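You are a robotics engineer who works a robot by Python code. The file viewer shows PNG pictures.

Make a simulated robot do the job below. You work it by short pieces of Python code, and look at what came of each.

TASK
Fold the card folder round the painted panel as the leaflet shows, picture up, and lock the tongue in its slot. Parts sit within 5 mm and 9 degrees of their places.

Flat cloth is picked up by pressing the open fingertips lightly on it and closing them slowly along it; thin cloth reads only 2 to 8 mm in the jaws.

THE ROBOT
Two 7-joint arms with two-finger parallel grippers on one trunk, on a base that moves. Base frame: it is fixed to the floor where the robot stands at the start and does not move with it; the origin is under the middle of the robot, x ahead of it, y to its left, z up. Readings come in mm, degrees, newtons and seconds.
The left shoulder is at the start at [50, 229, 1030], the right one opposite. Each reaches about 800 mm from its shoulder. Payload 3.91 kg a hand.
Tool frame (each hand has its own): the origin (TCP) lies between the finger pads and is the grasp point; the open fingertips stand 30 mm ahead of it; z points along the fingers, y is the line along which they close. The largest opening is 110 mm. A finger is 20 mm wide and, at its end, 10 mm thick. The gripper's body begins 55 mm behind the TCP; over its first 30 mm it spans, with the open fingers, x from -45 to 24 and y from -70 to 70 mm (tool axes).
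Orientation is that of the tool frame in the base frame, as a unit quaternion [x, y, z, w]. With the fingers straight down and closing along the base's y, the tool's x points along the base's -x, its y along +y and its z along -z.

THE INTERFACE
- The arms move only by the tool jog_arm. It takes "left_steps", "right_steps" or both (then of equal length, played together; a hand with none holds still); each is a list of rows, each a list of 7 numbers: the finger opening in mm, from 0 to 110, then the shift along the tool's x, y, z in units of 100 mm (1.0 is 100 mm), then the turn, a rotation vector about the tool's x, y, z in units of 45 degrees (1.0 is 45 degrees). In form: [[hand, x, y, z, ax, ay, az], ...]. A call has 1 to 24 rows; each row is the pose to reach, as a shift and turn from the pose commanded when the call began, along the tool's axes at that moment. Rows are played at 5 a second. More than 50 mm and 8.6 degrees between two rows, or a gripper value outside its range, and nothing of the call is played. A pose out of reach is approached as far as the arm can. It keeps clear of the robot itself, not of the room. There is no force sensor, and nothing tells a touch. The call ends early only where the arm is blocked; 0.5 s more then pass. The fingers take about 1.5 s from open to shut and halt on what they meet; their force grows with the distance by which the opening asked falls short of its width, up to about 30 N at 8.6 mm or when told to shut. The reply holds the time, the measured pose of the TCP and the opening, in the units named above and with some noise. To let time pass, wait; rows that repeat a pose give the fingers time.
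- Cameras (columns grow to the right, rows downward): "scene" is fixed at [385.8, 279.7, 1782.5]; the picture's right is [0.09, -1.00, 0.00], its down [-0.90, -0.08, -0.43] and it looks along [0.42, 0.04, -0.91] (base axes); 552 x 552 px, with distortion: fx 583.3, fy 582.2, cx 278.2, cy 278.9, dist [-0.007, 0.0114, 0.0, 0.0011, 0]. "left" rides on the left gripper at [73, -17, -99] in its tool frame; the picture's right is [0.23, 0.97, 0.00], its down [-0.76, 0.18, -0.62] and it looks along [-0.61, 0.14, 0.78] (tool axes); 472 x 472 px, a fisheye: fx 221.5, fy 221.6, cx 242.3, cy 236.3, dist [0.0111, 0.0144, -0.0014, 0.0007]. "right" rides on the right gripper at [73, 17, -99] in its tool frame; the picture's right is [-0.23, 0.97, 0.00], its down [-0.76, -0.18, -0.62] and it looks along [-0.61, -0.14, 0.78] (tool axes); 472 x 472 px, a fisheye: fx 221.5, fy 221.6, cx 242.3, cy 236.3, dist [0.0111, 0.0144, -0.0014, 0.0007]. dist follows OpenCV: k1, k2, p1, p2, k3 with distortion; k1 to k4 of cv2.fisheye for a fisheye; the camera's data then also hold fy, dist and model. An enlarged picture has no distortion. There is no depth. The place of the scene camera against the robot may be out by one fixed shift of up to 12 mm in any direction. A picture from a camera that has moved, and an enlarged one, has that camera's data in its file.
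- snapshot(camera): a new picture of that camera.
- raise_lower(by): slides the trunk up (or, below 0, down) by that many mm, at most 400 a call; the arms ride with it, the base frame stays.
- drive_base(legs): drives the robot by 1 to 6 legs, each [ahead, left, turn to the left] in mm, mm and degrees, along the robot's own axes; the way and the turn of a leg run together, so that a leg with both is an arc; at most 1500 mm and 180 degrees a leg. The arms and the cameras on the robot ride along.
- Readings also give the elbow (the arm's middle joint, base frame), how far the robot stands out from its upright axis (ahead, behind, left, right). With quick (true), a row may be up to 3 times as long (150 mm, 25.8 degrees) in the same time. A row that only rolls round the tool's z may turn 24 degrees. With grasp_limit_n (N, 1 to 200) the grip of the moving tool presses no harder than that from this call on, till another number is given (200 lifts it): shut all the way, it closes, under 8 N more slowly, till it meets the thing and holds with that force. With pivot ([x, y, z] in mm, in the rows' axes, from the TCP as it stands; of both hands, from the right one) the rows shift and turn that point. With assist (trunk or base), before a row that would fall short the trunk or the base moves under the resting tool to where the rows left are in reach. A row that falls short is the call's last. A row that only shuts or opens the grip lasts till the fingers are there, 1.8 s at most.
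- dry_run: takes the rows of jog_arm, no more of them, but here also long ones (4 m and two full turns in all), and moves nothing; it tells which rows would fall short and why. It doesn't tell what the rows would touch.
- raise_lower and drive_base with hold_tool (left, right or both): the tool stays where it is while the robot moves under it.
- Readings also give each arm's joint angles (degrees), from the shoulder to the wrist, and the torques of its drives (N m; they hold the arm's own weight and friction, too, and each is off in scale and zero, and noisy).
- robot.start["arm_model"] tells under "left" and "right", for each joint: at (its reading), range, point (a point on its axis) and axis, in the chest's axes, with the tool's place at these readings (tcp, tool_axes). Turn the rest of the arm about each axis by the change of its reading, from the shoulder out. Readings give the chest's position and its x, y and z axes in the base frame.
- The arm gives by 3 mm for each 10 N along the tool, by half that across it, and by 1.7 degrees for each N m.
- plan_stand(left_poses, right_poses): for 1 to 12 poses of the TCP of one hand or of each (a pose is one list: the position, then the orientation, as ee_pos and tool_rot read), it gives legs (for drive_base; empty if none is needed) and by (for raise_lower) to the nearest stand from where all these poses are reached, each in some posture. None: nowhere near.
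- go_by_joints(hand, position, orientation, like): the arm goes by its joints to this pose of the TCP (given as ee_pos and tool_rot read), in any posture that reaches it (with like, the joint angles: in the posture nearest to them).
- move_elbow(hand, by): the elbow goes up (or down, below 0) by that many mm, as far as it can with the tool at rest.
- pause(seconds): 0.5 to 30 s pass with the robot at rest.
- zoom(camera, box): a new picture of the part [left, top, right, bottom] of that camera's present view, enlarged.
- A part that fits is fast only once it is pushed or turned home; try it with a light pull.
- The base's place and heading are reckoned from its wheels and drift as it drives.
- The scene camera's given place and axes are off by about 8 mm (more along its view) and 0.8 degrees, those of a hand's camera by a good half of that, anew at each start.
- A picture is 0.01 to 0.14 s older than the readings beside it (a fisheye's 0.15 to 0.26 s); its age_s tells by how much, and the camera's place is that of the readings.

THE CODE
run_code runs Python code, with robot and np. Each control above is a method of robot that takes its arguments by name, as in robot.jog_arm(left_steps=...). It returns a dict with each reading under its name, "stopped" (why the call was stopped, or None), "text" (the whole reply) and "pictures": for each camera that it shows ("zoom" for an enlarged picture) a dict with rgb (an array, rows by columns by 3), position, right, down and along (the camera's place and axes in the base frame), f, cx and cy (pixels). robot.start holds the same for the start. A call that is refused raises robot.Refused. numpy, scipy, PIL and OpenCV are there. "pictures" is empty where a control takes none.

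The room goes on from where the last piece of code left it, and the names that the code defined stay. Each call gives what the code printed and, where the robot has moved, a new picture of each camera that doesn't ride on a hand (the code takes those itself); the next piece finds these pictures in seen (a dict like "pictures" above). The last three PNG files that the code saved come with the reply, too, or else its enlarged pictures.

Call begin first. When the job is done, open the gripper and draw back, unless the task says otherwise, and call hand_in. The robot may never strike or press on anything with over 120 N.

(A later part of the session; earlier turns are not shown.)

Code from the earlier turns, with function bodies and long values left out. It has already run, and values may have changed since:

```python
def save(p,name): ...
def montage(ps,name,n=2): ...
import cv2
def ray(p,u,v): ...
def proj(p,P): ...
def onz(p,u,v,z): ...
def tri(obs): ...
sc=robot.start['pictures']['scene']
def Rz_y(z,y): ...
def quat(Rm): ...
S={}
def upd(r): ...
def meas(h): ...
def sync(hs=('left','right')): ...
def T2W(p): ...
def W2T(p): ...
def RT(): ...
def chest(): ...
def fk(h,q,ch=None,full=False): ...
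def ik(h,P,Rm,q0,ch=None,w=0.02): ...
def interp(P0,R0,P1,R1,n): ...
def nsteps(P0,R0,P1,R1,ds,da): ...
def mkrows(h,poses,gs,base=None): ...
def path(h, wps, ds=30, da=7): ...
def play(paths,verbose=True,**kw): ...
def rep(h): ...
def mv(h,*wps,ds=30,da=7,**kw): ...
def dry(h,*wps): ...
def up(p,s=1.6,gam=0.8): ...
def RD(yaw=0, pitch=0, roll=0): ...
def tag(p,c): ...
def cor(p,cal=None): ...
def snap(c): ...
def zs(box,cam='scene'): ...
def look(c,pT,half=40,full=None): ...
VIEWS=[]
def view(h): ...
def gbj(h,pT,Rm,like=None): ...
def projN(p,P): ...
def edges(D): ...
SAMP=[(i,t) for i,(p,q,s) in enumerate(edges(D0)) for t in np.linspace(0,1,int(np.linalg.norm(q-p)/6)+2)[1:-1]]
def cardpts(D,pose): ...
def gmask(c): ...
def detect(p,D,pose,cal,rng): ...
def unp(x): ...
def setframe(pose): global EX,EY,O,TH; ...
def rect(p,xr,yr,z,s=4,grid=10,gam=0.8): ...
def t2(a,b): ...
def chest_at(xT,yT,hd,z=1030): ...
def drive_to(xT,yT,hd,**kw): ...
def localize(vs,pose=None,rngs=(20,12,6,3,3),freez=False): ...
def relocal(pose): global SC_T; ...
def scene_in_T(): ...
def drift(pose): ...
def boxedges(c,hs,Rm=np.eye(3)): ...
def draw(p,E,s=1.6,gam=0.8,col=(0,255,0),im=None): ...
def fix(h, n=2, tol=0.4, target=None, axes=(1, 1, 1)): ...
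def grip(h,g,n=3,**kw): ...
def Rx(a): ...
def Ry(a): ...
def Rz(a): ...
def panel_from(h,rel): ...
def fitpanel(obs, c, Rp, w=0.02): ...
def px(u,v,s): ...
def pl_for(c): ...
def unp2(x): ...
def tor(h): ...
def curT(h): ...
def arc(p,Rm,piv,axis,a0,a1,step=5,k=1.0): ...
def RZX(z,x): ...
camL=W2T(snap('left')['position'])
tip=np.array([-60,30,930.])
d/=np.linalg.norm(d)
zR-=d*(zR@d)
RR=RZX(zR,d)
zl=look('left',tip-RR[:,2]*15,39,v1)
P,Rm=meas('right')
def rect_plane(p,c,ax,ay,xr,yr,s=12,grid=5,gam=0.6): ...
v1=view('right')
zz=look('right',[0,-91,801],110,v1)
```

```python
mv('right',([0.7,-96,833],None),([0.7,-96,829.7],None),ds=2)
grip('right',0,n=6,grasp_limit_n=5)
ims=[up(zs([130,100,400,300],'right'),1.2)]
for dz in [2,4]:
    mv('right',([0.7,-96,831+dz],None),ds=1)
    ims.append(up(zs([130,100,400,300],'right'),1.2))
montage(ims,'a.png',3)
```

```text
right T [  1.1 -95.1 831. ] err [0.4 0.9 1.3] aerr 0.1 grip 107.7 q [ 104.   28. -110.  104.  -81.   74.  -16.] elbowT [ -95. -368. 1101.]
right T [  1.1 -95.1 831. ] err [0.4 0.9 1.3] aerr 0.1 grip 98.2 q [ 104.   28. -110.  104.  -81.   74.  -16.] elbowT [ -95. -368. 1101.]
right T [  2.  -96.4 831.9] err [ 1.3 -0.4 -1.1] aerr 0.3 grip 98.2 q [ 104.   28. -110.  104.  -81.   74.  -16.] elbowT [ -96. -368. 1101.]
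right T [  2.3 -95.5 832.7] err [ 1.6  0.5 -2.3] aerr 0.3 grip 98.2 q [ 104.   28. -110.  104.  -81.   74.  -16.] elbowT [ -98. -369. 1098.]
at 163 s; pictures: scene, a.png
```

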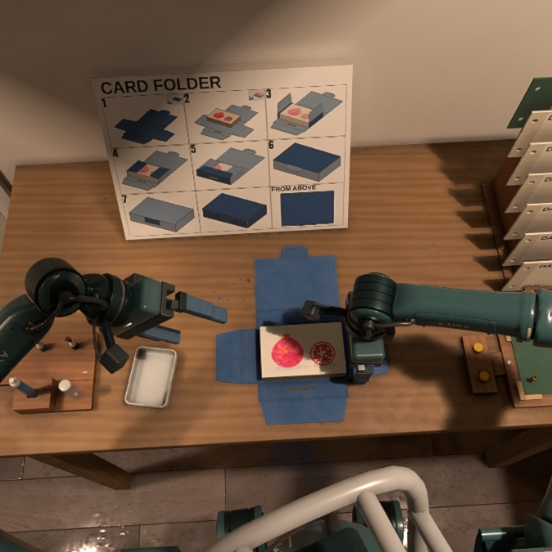

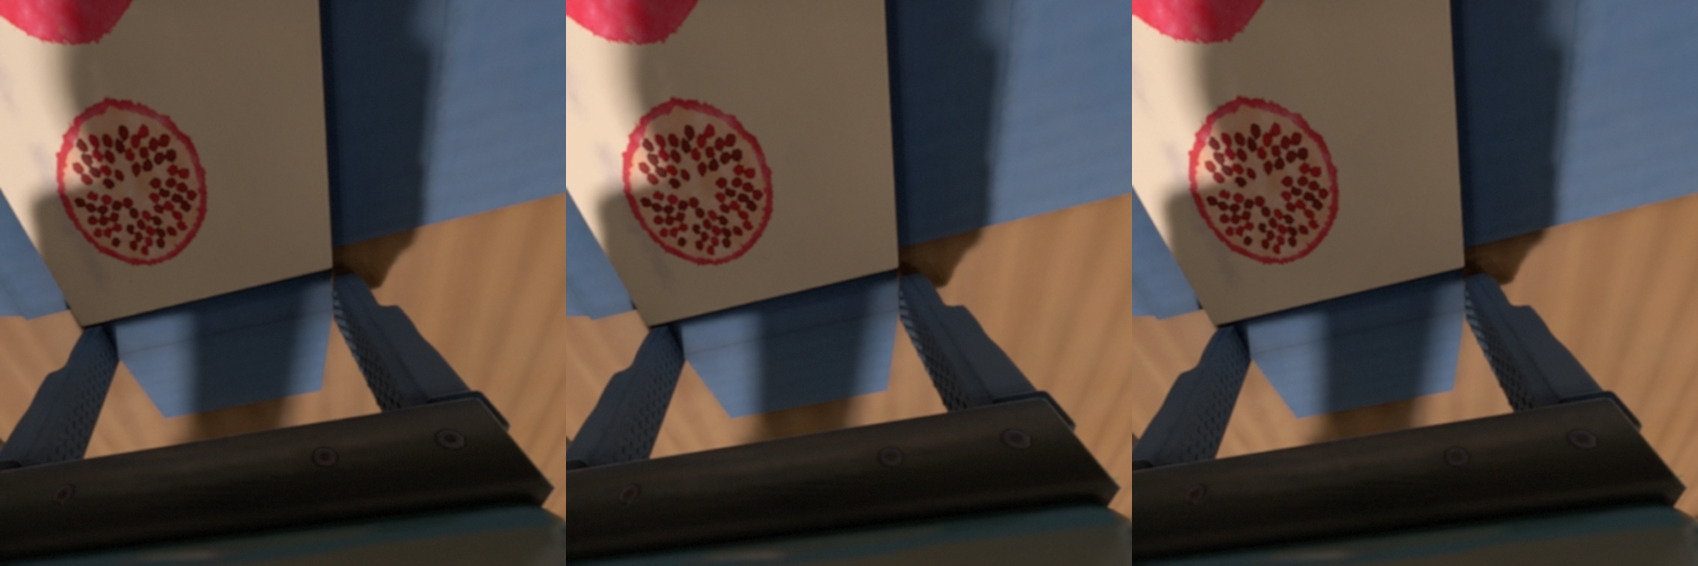

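```python
p0,R0=np.array([1.5,-95.3,831.3]),RD(-90); piv=[0,-74.5,801.5]
ims=[]
for a0,a1 in [(0,6),(6,14),(14,24)]:
    mv('right',*arc(p0,R0,piv,[-1,0,0],a0,a1,2))
    ims.append(up(zs([130,100,400,300],'right'),1.2))
    if S['right_gripper_width']<97: break
montage(ims,'a.png',3)
montage([up(zs([300,290,420,410]),1.4)],'b.png',1)
```

```text
right T [  1.7 -93.1 831.9] err [ 0.2 -1.  -1.4] aerr 0.2 grip 98.2 q [ 107.   23. -113.  102.  -79.   78.  -14.] elbowT [ -90. -342. 1111.]
right T [  2.5 -86.2 834.4] err [ 1.   1.2 -1. ] aerr 0.3 grip 98.3 q [ 108.   17. -114.   98.  -78.   84.  -13.] elbowT [ -80. -313. 1118.]
right T [  1.2 -83.3 836.4] err [-0.3 -1.9 -0.8] aerr 0.2 grip 98.2 q [ 108.   10. -116.   93.  -77.   91.  -12.] elbowT [ -77. -271. 1121.]
at 166 s; pictures: scene, a.png, b.png
```

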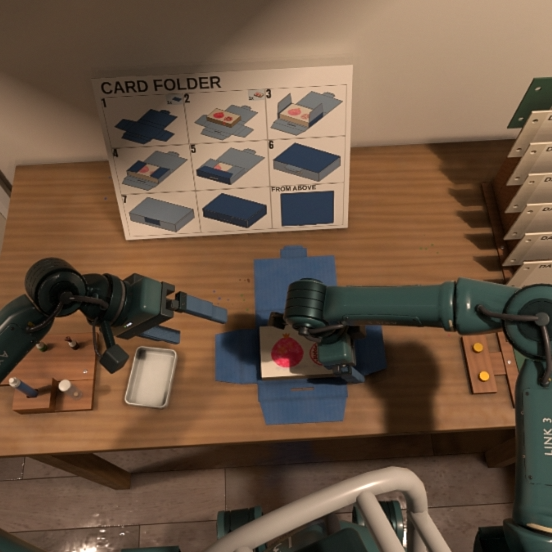

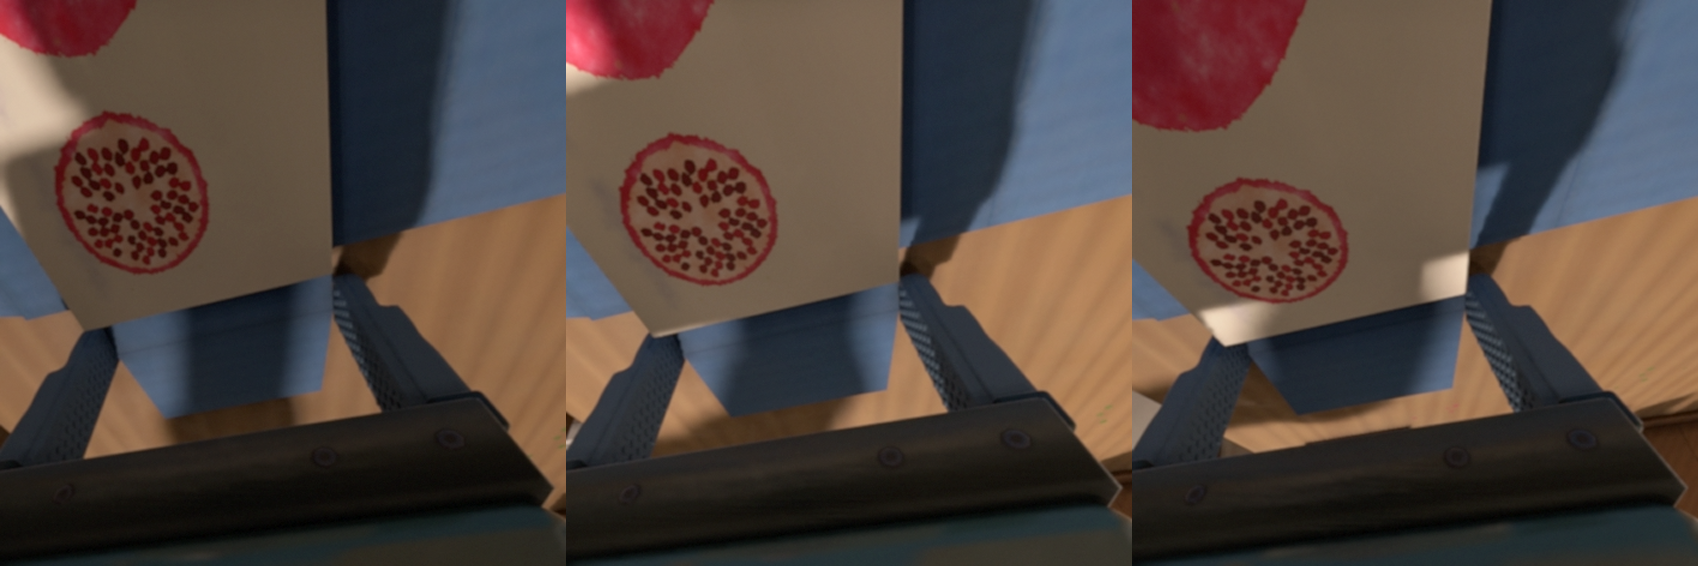

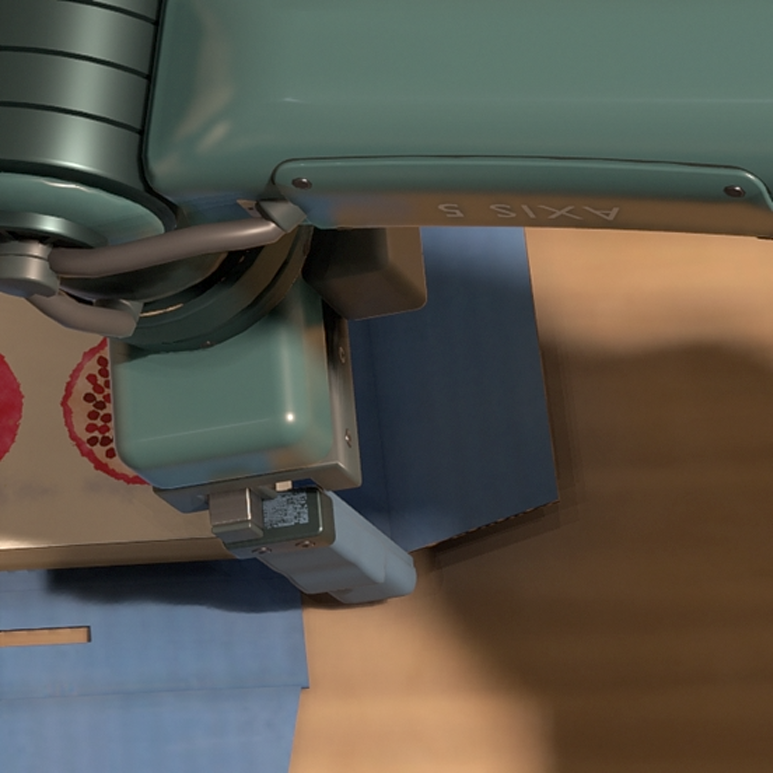

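```python
mv('left',([-30,240,1000],Rx(-20)@RD(0)))
mv('right',*arc(p0,R0,piv,[-1,0,0],24,42,2))
za=zs([130,100,400,300],'right')
grip('right',108)
upd(robot.pause(seconds=1))
zb=zs([130,100,400,300],'right')
p,Rm=curT('right')
mv('right',(p-Rm[:,2]*40+[0,0,20],None),([-30,-120,950],RD(-45)),ds=20)
v1=view('right'); zz=zs([300,290,420,410])
montage([up(za,1.2),up(zb,1.2),up(v1,1.4),up(zz,1.2)],'a.png',2)
```

```text
left T [ -29.6  241.  1002.2] err [0.4 1.  2.2] aerr 0.2 grip 100.3 q [ 118.   64.  -98.  107.  -58.   90. -136.] elbowT [-257.  487. 1104.]
right T [  1.9 -70.3 835.9] err [ 0.4 -0.2 -1.7] aerr 0.2 grip 98.2 q [ 106.   -4. -121.   82.  -76.  103.  -12.] elbowT [ -76. -199. 1110.]
right T [  2.  -70.4 835.8] err [ 0.5 -0.4 -1.8] aerr 0.2 grip 108.2 q [ 106.   -4. -121.   82.  -76.  103.  -12.] elbowT [ -76. -199. 1110.]
right T [ -29.7 -116.9  950. ] err [0.3 3.1 0. ] aerr 0.3 grip 108.2 q [ 115.   35. -100.  110.  -69.   88.  -61.] elbowT [-130. -401. 1148.]
at 175 s; pictures: scene, a.png
```

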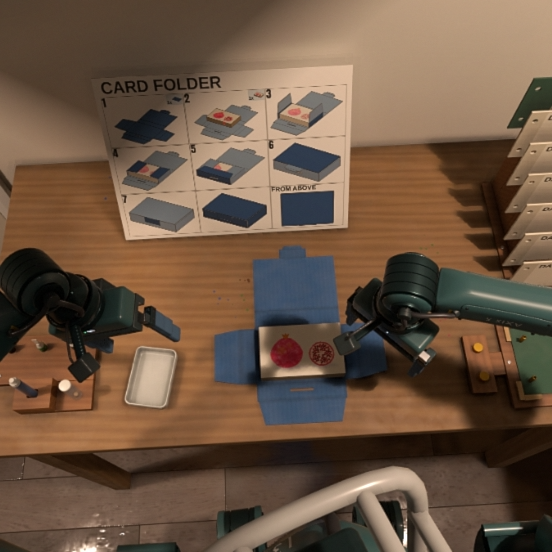

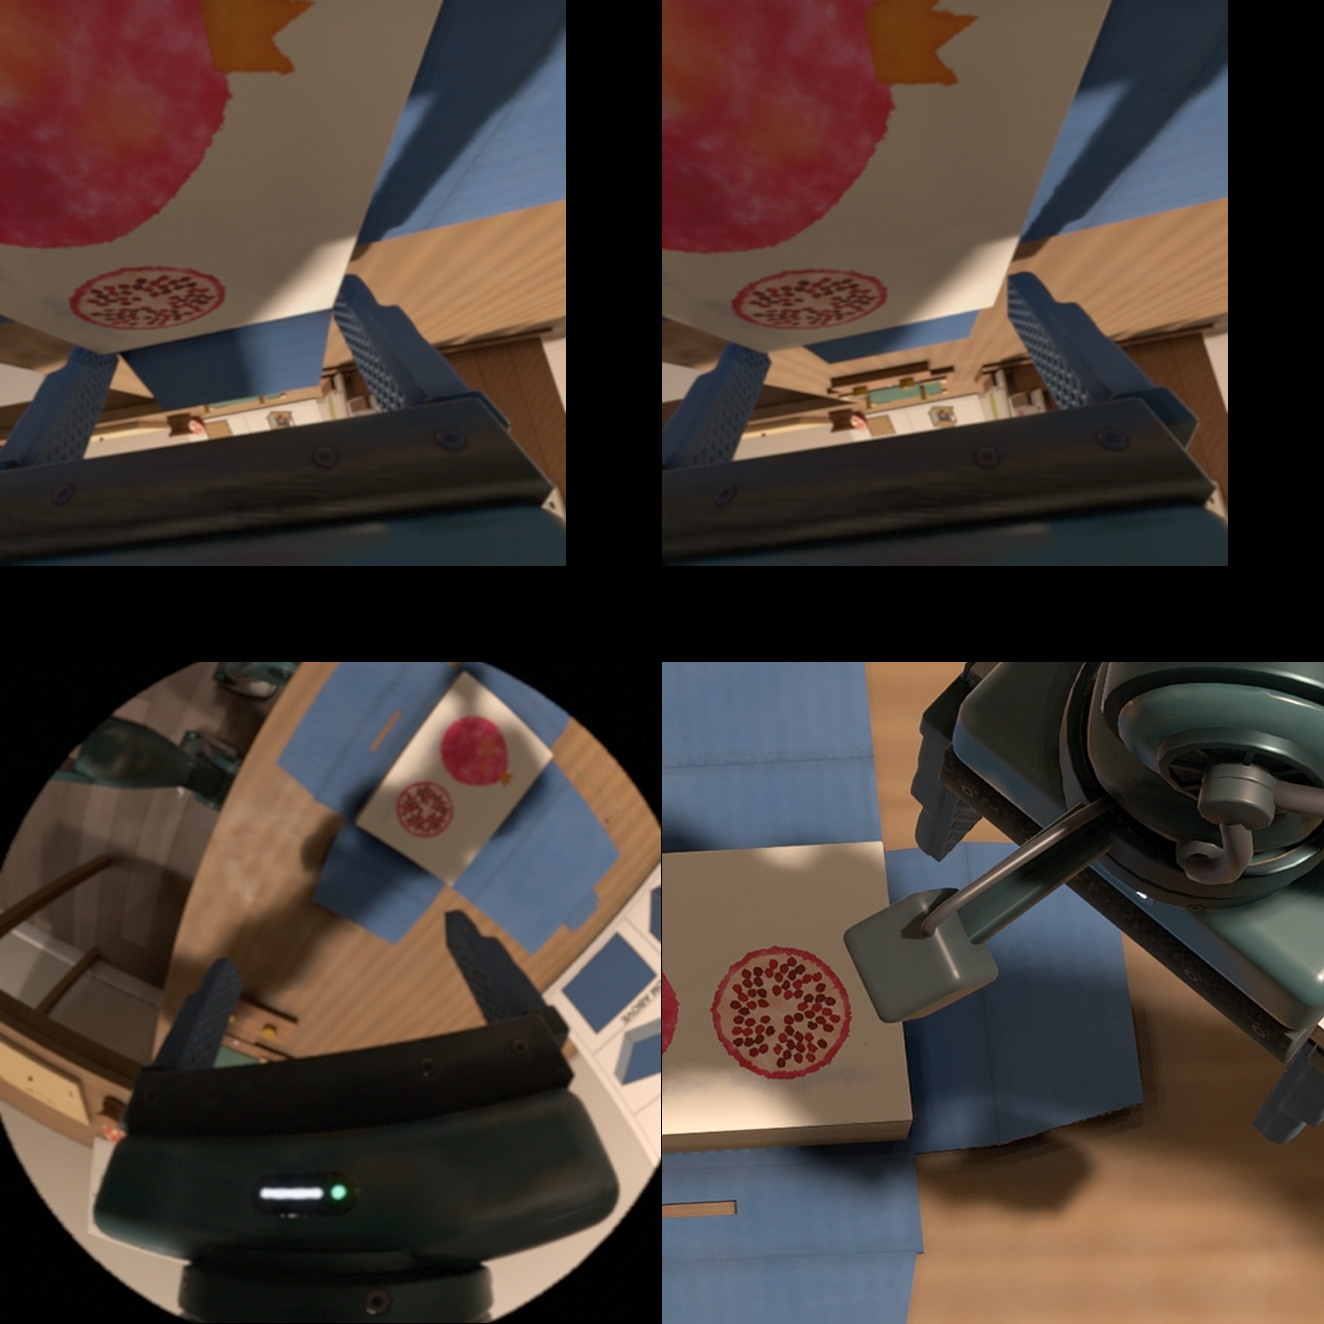

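```python
ZH=801.5
CH={'R':(np.array([0,-1.,0]),75,[(26.8,49.3,49.3),(44.6,49.3,41.5)]),'L':(np.array([0,1.,0]),75,[(26.8,49.3,49.3),(44.6,49.3,41.5)]),
    'F':(np.array([-1.,0,0]),50.7,[(28.6,75,75),(40.3,73.1,63.2)]),'B':(np.array([1.,0,0]),50.7,[(31.3,75,75),(103.7,75,75),(18.3,25,25),(6.7,18,15)])}
def chain(k,ang):
    d,r,segs=CH[k]; w=np.cross([0,0,1.],d); p=d*r+[0,0,ZH]; a=0; out=[]
    for (l,h0,h1),da in zip(segs,list(ang)+[0]*4):
        a+=np.radians(da); t=d*np.cos(a)+np.array([0,0,1.])*np.sin(a); q=p+t*l
        out.append((p+w*h0,q+w*h1,q-w*h1,p-w*h0)); p=q
    return out
def model(A,panel=(1.1,-0.7)):
    E=[]
    for k,ang in A.items():
        for c in chain(k,ang): E+=[(c[i],c[(i+1)%4]) for i in range(4)]
    if panel is not None:
        c=np.array([panel[0],panel[1],823.6]); V=[c+[45*i,70*j,0] for i,j in[(1,1),(1,-1),(-1,-1),(-1,1)]]; E+=[(V[i],V[(i+1)%4]) for i in range(4)]
    return E
def locz(vs,keep,pose=None,rngs=(10,5,3,3)):
    # localize with only the edges that still lie flat
    global SAMP
    full=SAMP; grp={'F':[0,1,2],'S':[3,4,5,6,7],'B':[8,9,10]}; idx=[]
    for k in keep:
        if k=='L': idx+=grp['S']
        elif k=='R': idx+=[i+11 for i in grp['S']]
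        else: idx+=grp[k]+[i+11 for i in grp[k]]
    SAMP=[s for s in full if s[0] in idx]
    try: return localize(vs,pose,rngs)
    finally: SAMP=full
zc_=zs([205,235,410,440]); p1=locz([zc_],'FBL'); p2=locz([v1],'FBL'); setframe((p1+p2)/2)
z1=look('right',[0,-110,810],70,v1)
E=model({'R':(17,0),'F':(0,0)})
montage([draw(z1,E,1.8),draw(zz,E,1.6)],'a.png',2)
```

```text
pose [0.96, 3.32, 1.11, 802.0] [146] med 0.11
pose [0.5, 1.95, 1.19, 802.0] [72] med 0.15
at 175 s; pictures: a.png
```

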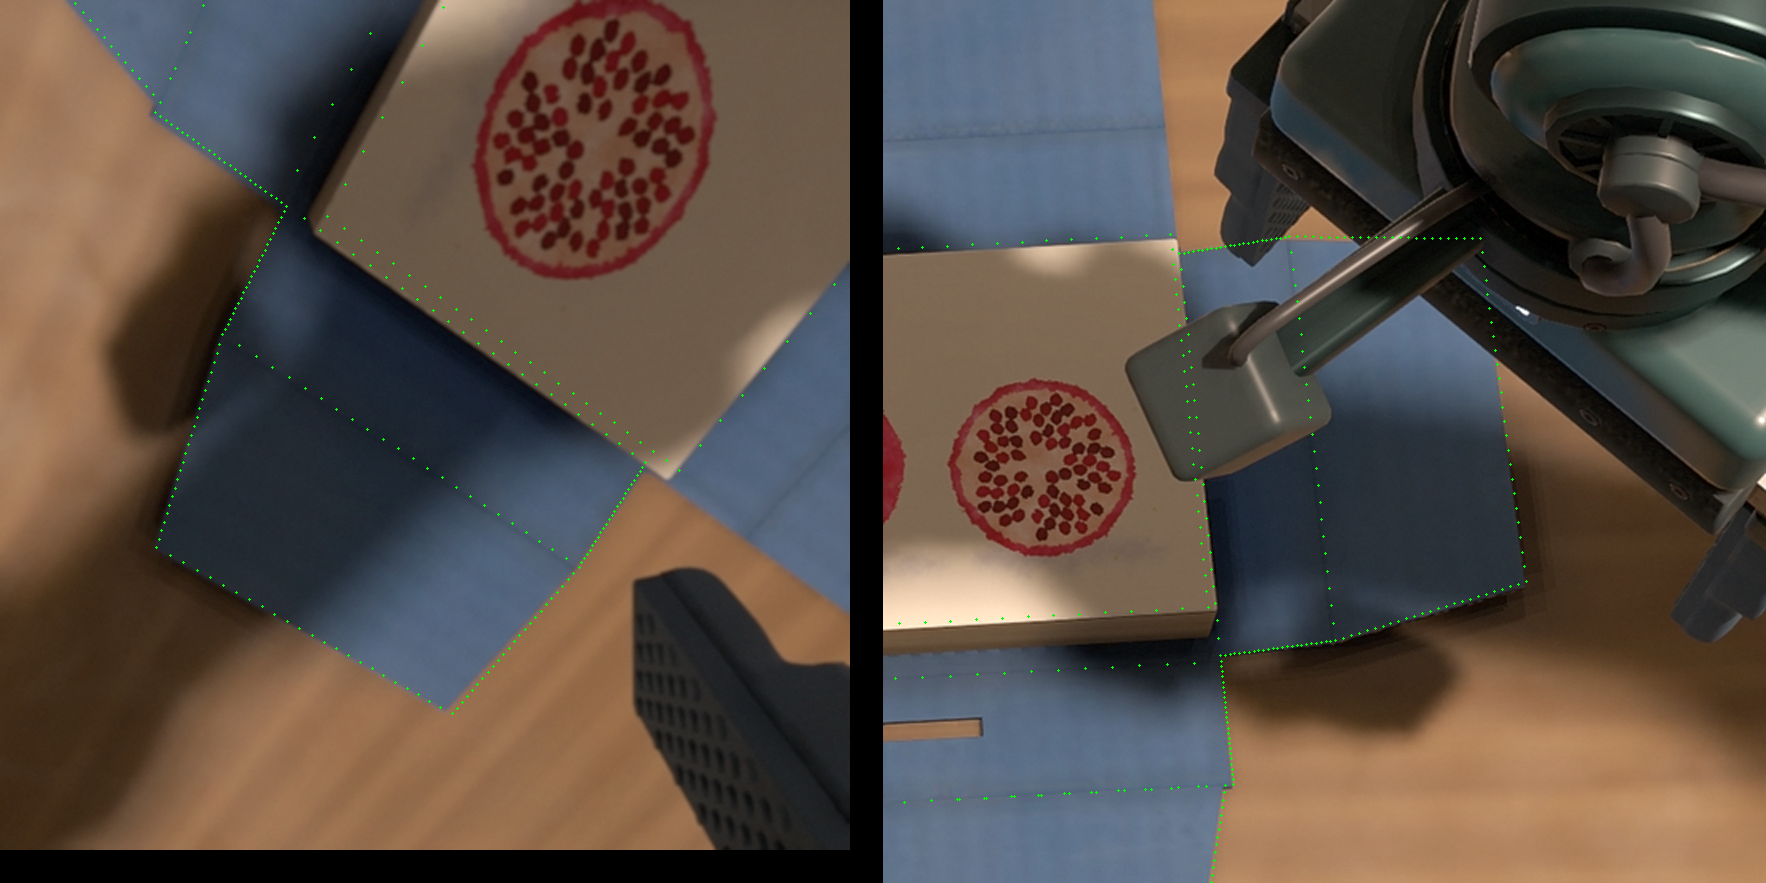

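```python
mv('right',([-30,-230,960],RD(-90)))
mv('left',([-10,130,950],RD(45),108),([0,96,880],RD(90)),([0,96,838],None),ds=25)
v1=view('left'); p1=locz([v1],'FBL',rngs=(6,3))
dx,dy=p1[0],p1[1]
mv('left',([dx,96+dy,833.5],None))
for z in [831.5,830.5,829.5,828.5,827.5]:
    mv('left',([dx,96+dy,z],None),verbose=False); print(z,W2T(meas('left')[0]),tor('left'))
    if W2T(meas('left')[0])[2]-z>1.5: break
montage([up(zs([100,90,370,290],'left'),1.6)],'a.png',1)
```

```text
right T [ -28.5 -229.8  959.4] err [ 1.5  0.2 -0.6] aerr 0.3 grip 108.2 q [ 121.   53. -106.  113.  -70.   91.  -32.] elbowT [-203. -474. 1136.]
left T [  0.   96.2 838.3] err [0.  0.2 0.3] aerr 0.4 grip 108.2 q [ 111.   29. -118.  105.  -75.   70.  -21.] elbowT [-120.  352. 1128.]
pose [-1.57, 2.24, -0.07, 802.0] [81] med 0.62
left T [ -2.2  98.2 834.9] err [-0.7 -0.   1.4] aerr 0.4 grip 108.2 q [ 111.   29. -118.  106.  -76.   69.  -21.] elbowT [-123.  354. 1129.]
831.5 [ -0.9  98.9 832.6] [11.7 -0.1  4.  -0.4 -0.1 -0.  -0.1]
830.5 [ -1.1  98.8 831.7] [11.7 -0.2  4.  -0.3 -0.1 -0.1  0. ]
829.5 [ -1.   98.2 830.9] [11.8  0.5  4.  -0.1 -0.2 -0.1 -0.1]
828.5 [ -1.1  98.3 830.1] [11.9  0.5  3.6  0.1  0.1  0.  -0. ]
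at 183 s; pictures: scene, a.png
```

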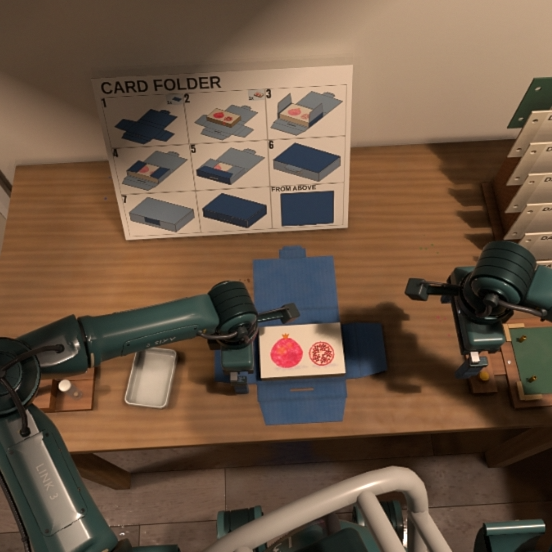

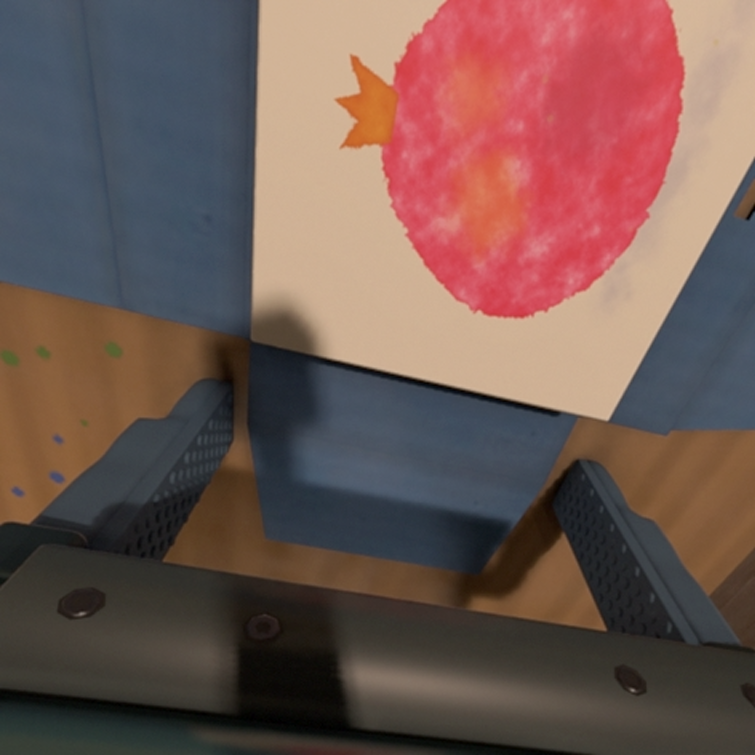

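```python
def touch(h,step=1.0,maxn=8,axis=np.array([0,0,-1.])):
    last=W2T(meas(h)[0])@axis; hits=0
    for i in range(maxn):
        p,_=curT(h); mv(h,(p+axis*step,None),verbose=False); now=W2T(meas(h)[0])@axis
        print(curT(h)[0],W2T(meas(h)[0]),tor(h))
        if now-last<0.2*step and curT(h)[0]@axis-now>1.6: return True
        last=now
    return False
print(touch('left',1,4))
```

```text
[ -1.6  98.2 827.5] [ -1.1  98.3 830. ] [ 9.9 -0.6  3.3 -0.3 -0.1 -0.1 -0.1]
True
at 184 s; pictures: scene
```

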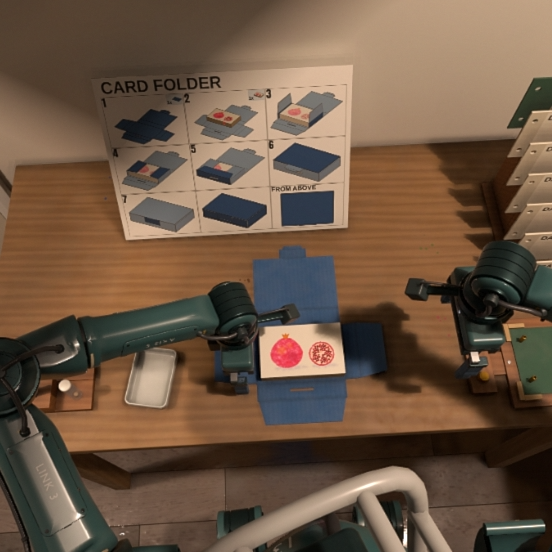

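```python
mv('left',([-1.3,98.2,828.6],None),verbose=False)
grip('left',0,n=6,grasp_limit_n=5)
p0,R0=np.array([-1.3,98.2,830.2]),RD(90); piv=[0,76.5,800.7]
ims=[]
for a0,a1 in [(0,6),(6,20),(20,43)]:
    mv('left',*arc(p0,R0,piv,[1,0,0],a0,a1,2))
    ims.append(up(zs([100,90,370,290],'left'),1.2))
    if S['left_gripper_width']<97: break
montage(ims,'a.png',3)
```

```text
left T [ -1.2  98.4 830. ] err [0.1 0.2 1.4] aerr 0.1 grip 98.1 q [ 111.   29. -118.  106.  -77.   68.  -20.] elbowT [-117.  354. 1130.]
left T [ -1.4  94.7 832. ] err [-0.1 -0.3 -0.3] aerr 0.1 grip 98.1 q [ 112.   25. -119.  104.  -76.   73.  -18.] elbowT [-113.  332. 1134.]
left T [ -1.4  88.3 836.5] err [-0.1  1.5  0.7] aerr 0.2 grip 98.1 q [ 113.   14. -121.   99.  -76.   82.  -15.] elbowT [ -96.  277. 1144.]
left T [ -0.4  72.3 839.2] err [0.9 0.1 2.1] aerr 0.2 grip 98.1 q [ 111.   -4. -127.   86.  -73.   98.  -14.] elbowT [ -92.  181. 1135.]
at 192 s; pictures: scene, a.png
```

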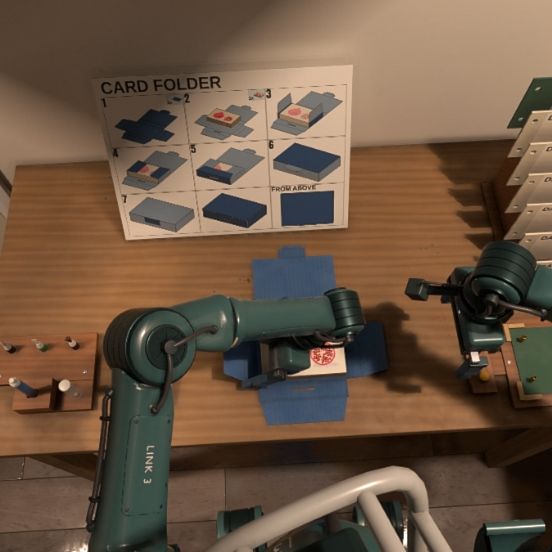

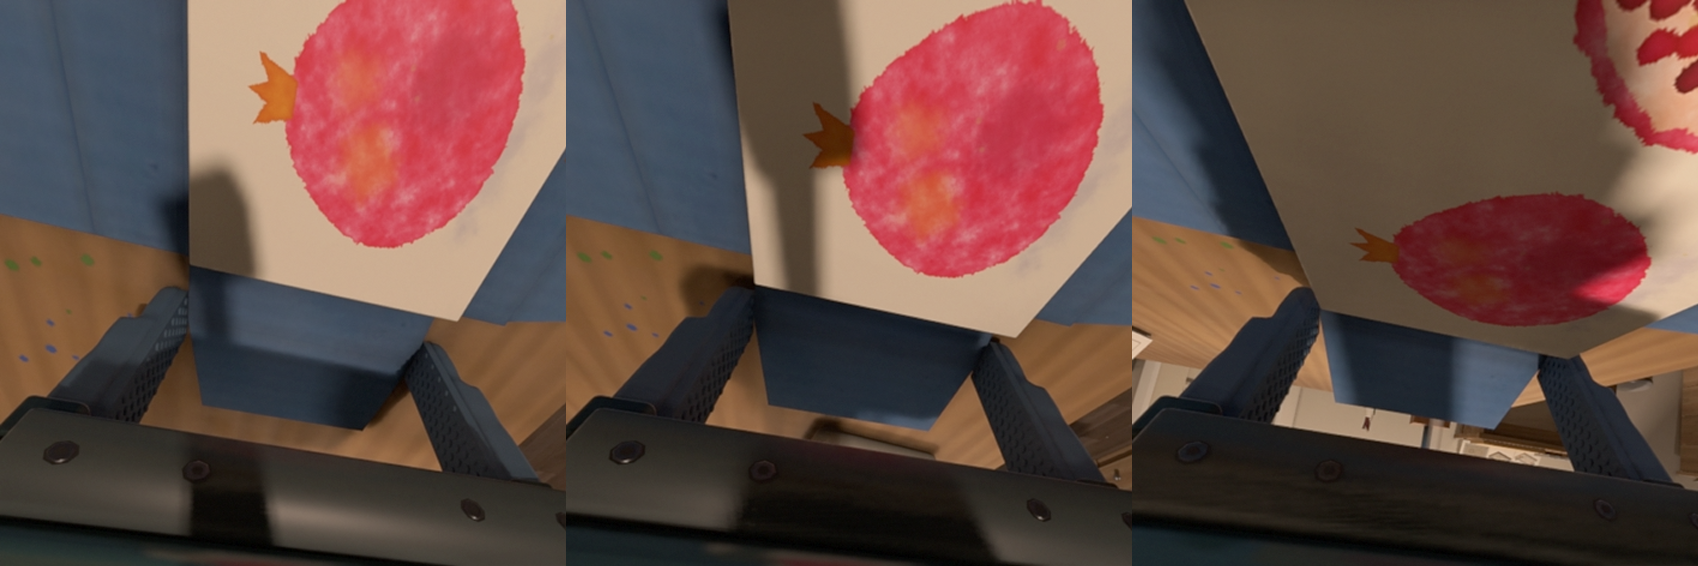

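```python
upd(robot.pause(seconds=4))
grip('left',108,grasp_limit_n=30)
p,Rm=curT('left')
mv('left',(p-Rm[:,2]*40+[0,0,20],None),([-10,130,930],RD(90)),ds=20)
v1=view('left'); zc_=zs([205,235,410,440]); p1=locz([zc_],'FB'); p2=locz([v1],'FB')
setframe(p1*0.5+p2*0.5)
E=model({'R':(17,0),'L':(18,0),'F':(0,0)})
z1=look('left',[0,110,810],80,v1)
montage([draw(z1,E,1.8),draw(zc_,E,1.6)],'a.png',2)
```

```text
left T [ -0.5  72.3 839.1] err [0.8 0.1 2. ] aerr 0.2 grip 108.5 q [ 111.   -4. -127.   86.  -73.   98.  -14.] elbowT [ -92.  181. 1135.]
left T [-10.3 131.1 931.1] err [-0.3  1.1  1.1] aerr 0.4 grip 108.5 q [ 121.   37. -112.  108.  -68.   80.  -26.] elbowT [-161.  387. 1163.]
pose [0.59, -0.65, 0.67, 802.0] [105] med 0.09
pose [0.82, 0.39, 0.72, 802.0] [53] med 0.05
at 200 s; pictures: scene, a.png
```

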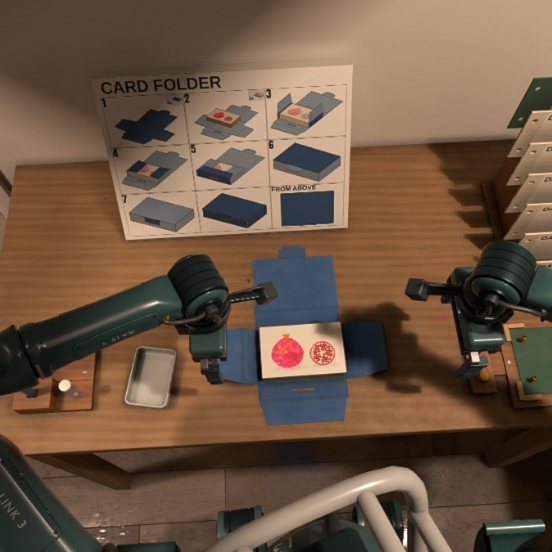

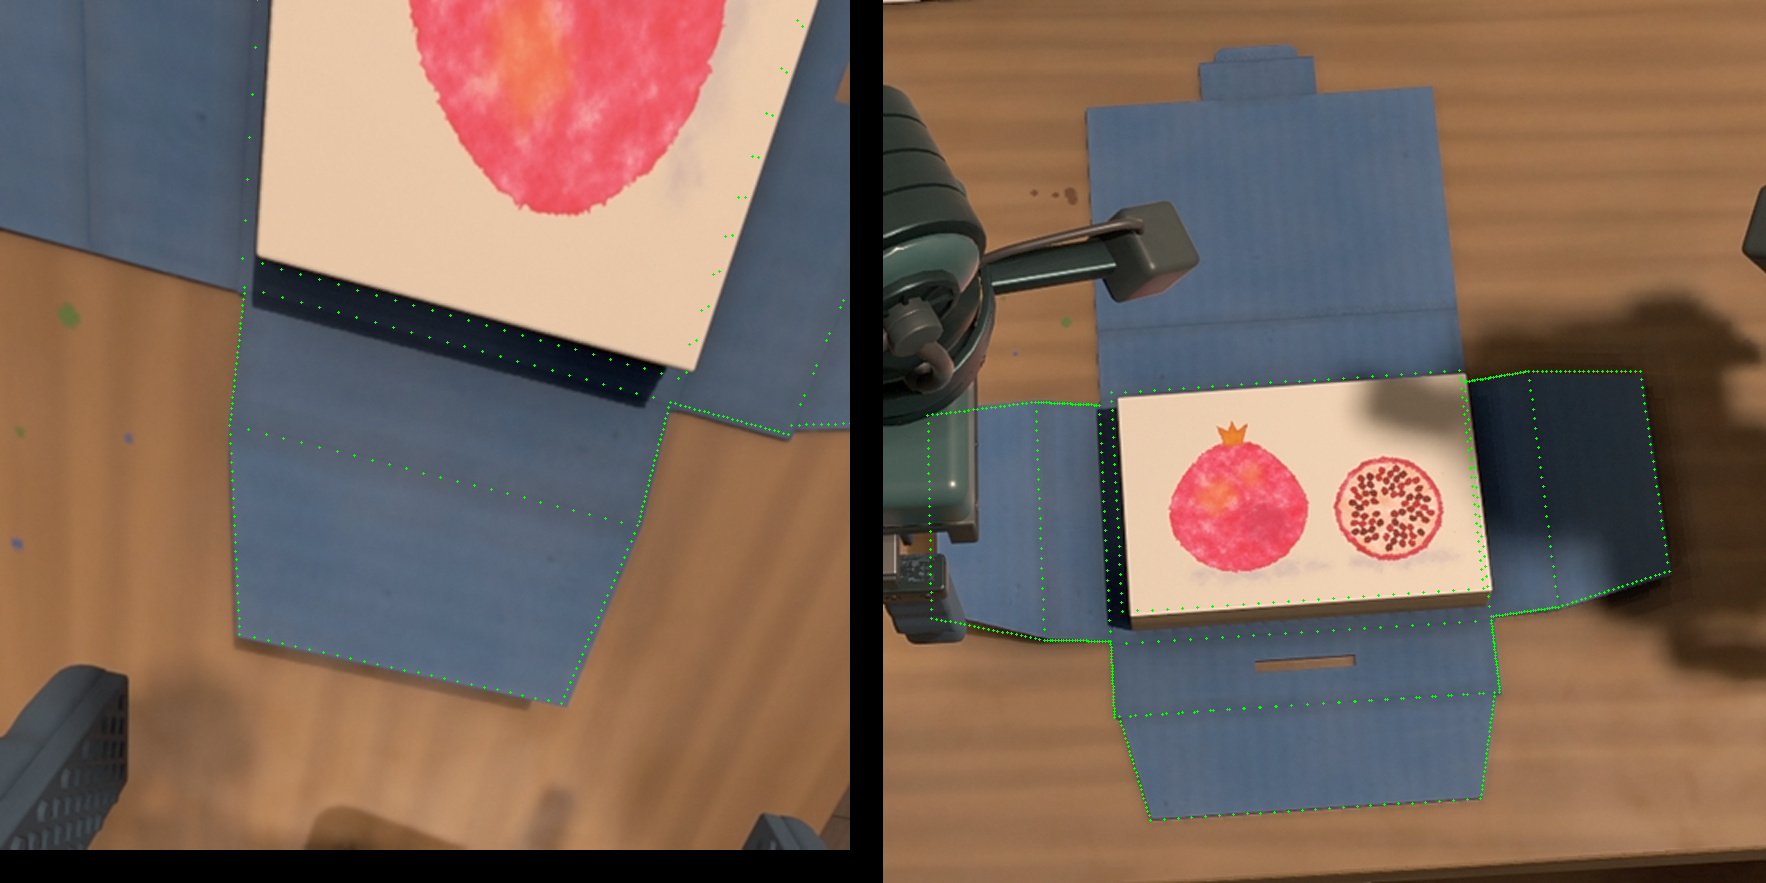

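```python
RLp=Rx(-45)@RD(90); RRp=Rx(45)@RD(-90)
def both(cs,ds=10,g=None,verbose=True,x=0):
    # cs: list of (y,z) of the upper fingertip corner, left side; mirrored for the right
    wl=[(np.array([x,c[0],c[1]-0.5])-RLp@[10,0,30],RLp,g) for c in cs]; wr=[(np.array([x,-c[0],c[1]+0.3])-RRp@[10,0,30],RRp,g) for c in cs]
    return play({'left':path('left',wl,ds),'right':path('right',wr,ds)},verbose=verbose)
dry('left',(np.array([0,156,880])-RLp@[10,0,30],RLp),(np.array([0,156,817])-RLp@[10,0,30],RLp),(np.array([0,35,840])-RLp@[10,0,30],RLp))
dry('right',(np.array([0,-156,880])-RRp@[10,0,30],RRp),(np.array([0,-156,817])-RRp@[10,0,30],RRp),(np.array([0,-35,840])-RRp@[10,0,30],RRp))
both([(150,890)],ds=25,g=36)
vl=view('left'); vr=view('right'); montage([up(vl,1.8),up(vr,1.8)],'a.png')
```

```text
every row is in reach
every row is in reach
left T [ -0.3 178.  906.3] err [-0.3 -0.3  2.7] aerr 0.1 grip 36.1 q [ 102.   66. -104.  108.  -48.   59.  -61.] elbowT [-237.  496. 1060.]
right T [   1.4 -178.8  902.7] err [ 1.4 -0.5 -1.7] aerr 0.4 grip 80.3 q [ 98.  63. -99. 108. -50.  58. -58.] elbowT [-230. -507. 1055.]
at 203 s; pictures: scene, a.png
```

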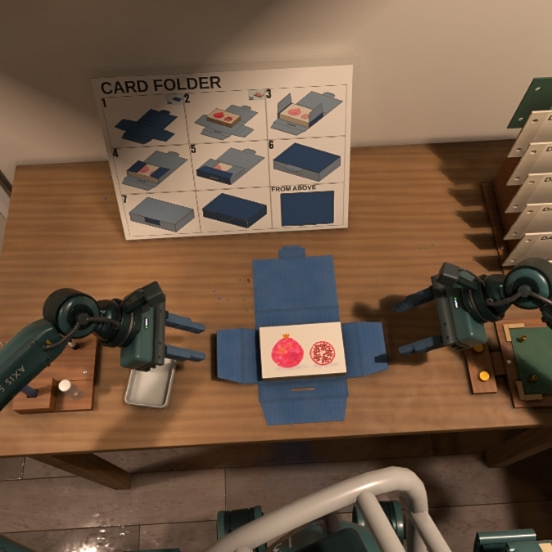

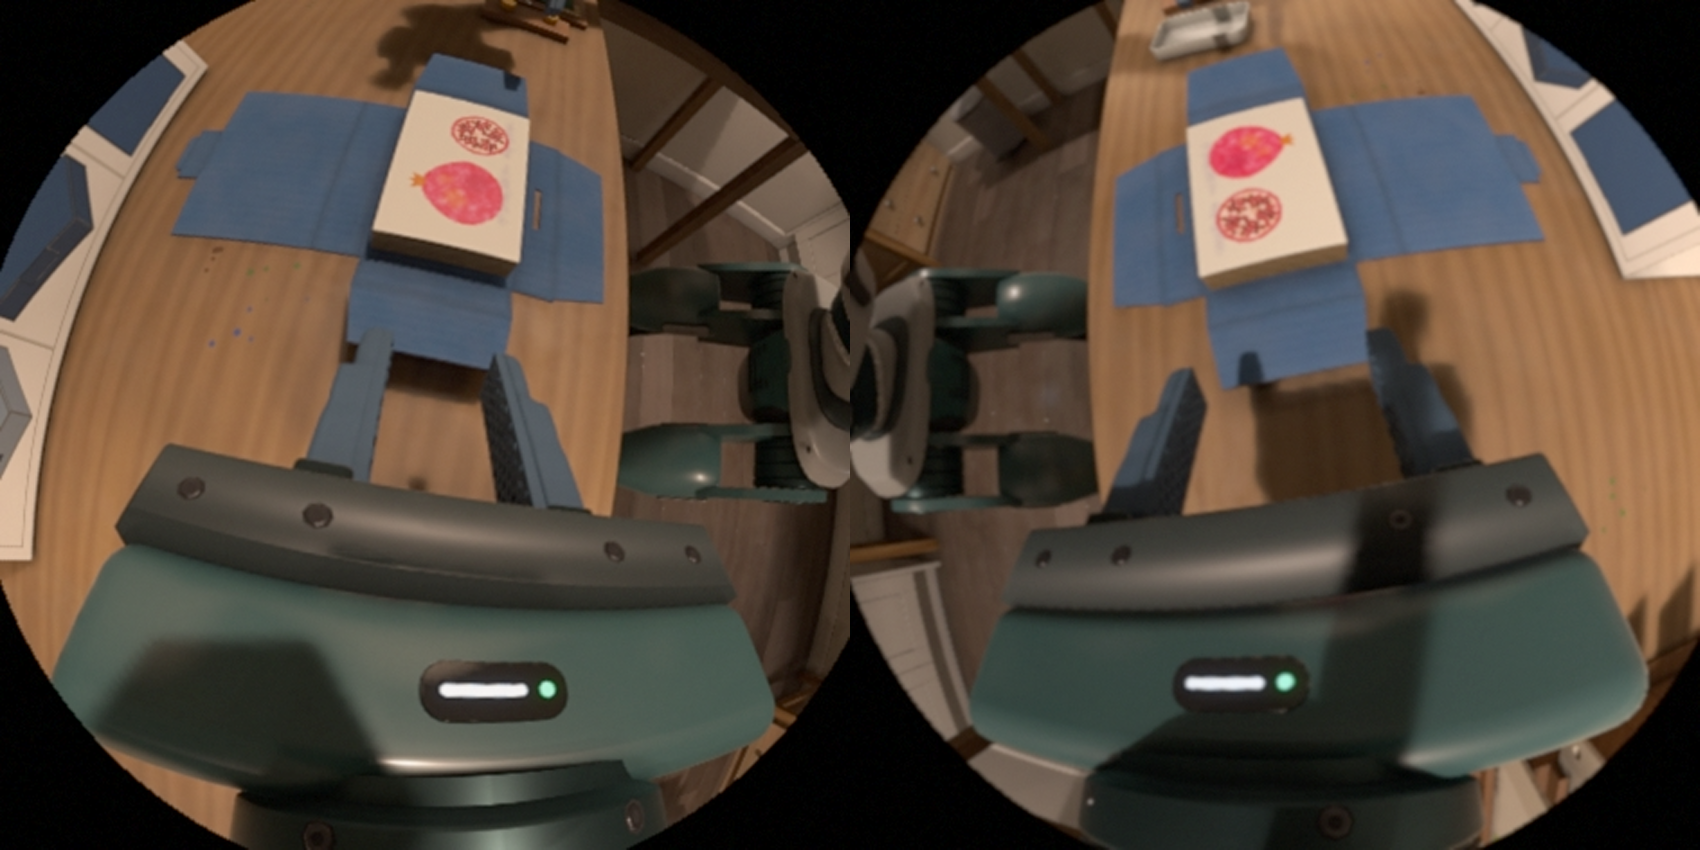

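```python
a=VIEWS[13]; b=VIEWS[6]; c=VIEWS[7]
montage([up(a,2),up(tag(sc,'scene'),1.7)],'a.png')
montage([up(VIEWS[0],2),up(VIEWS[5],2)],'b.png')
```

```text
at 203 s; pictures: a.png, b.png
```

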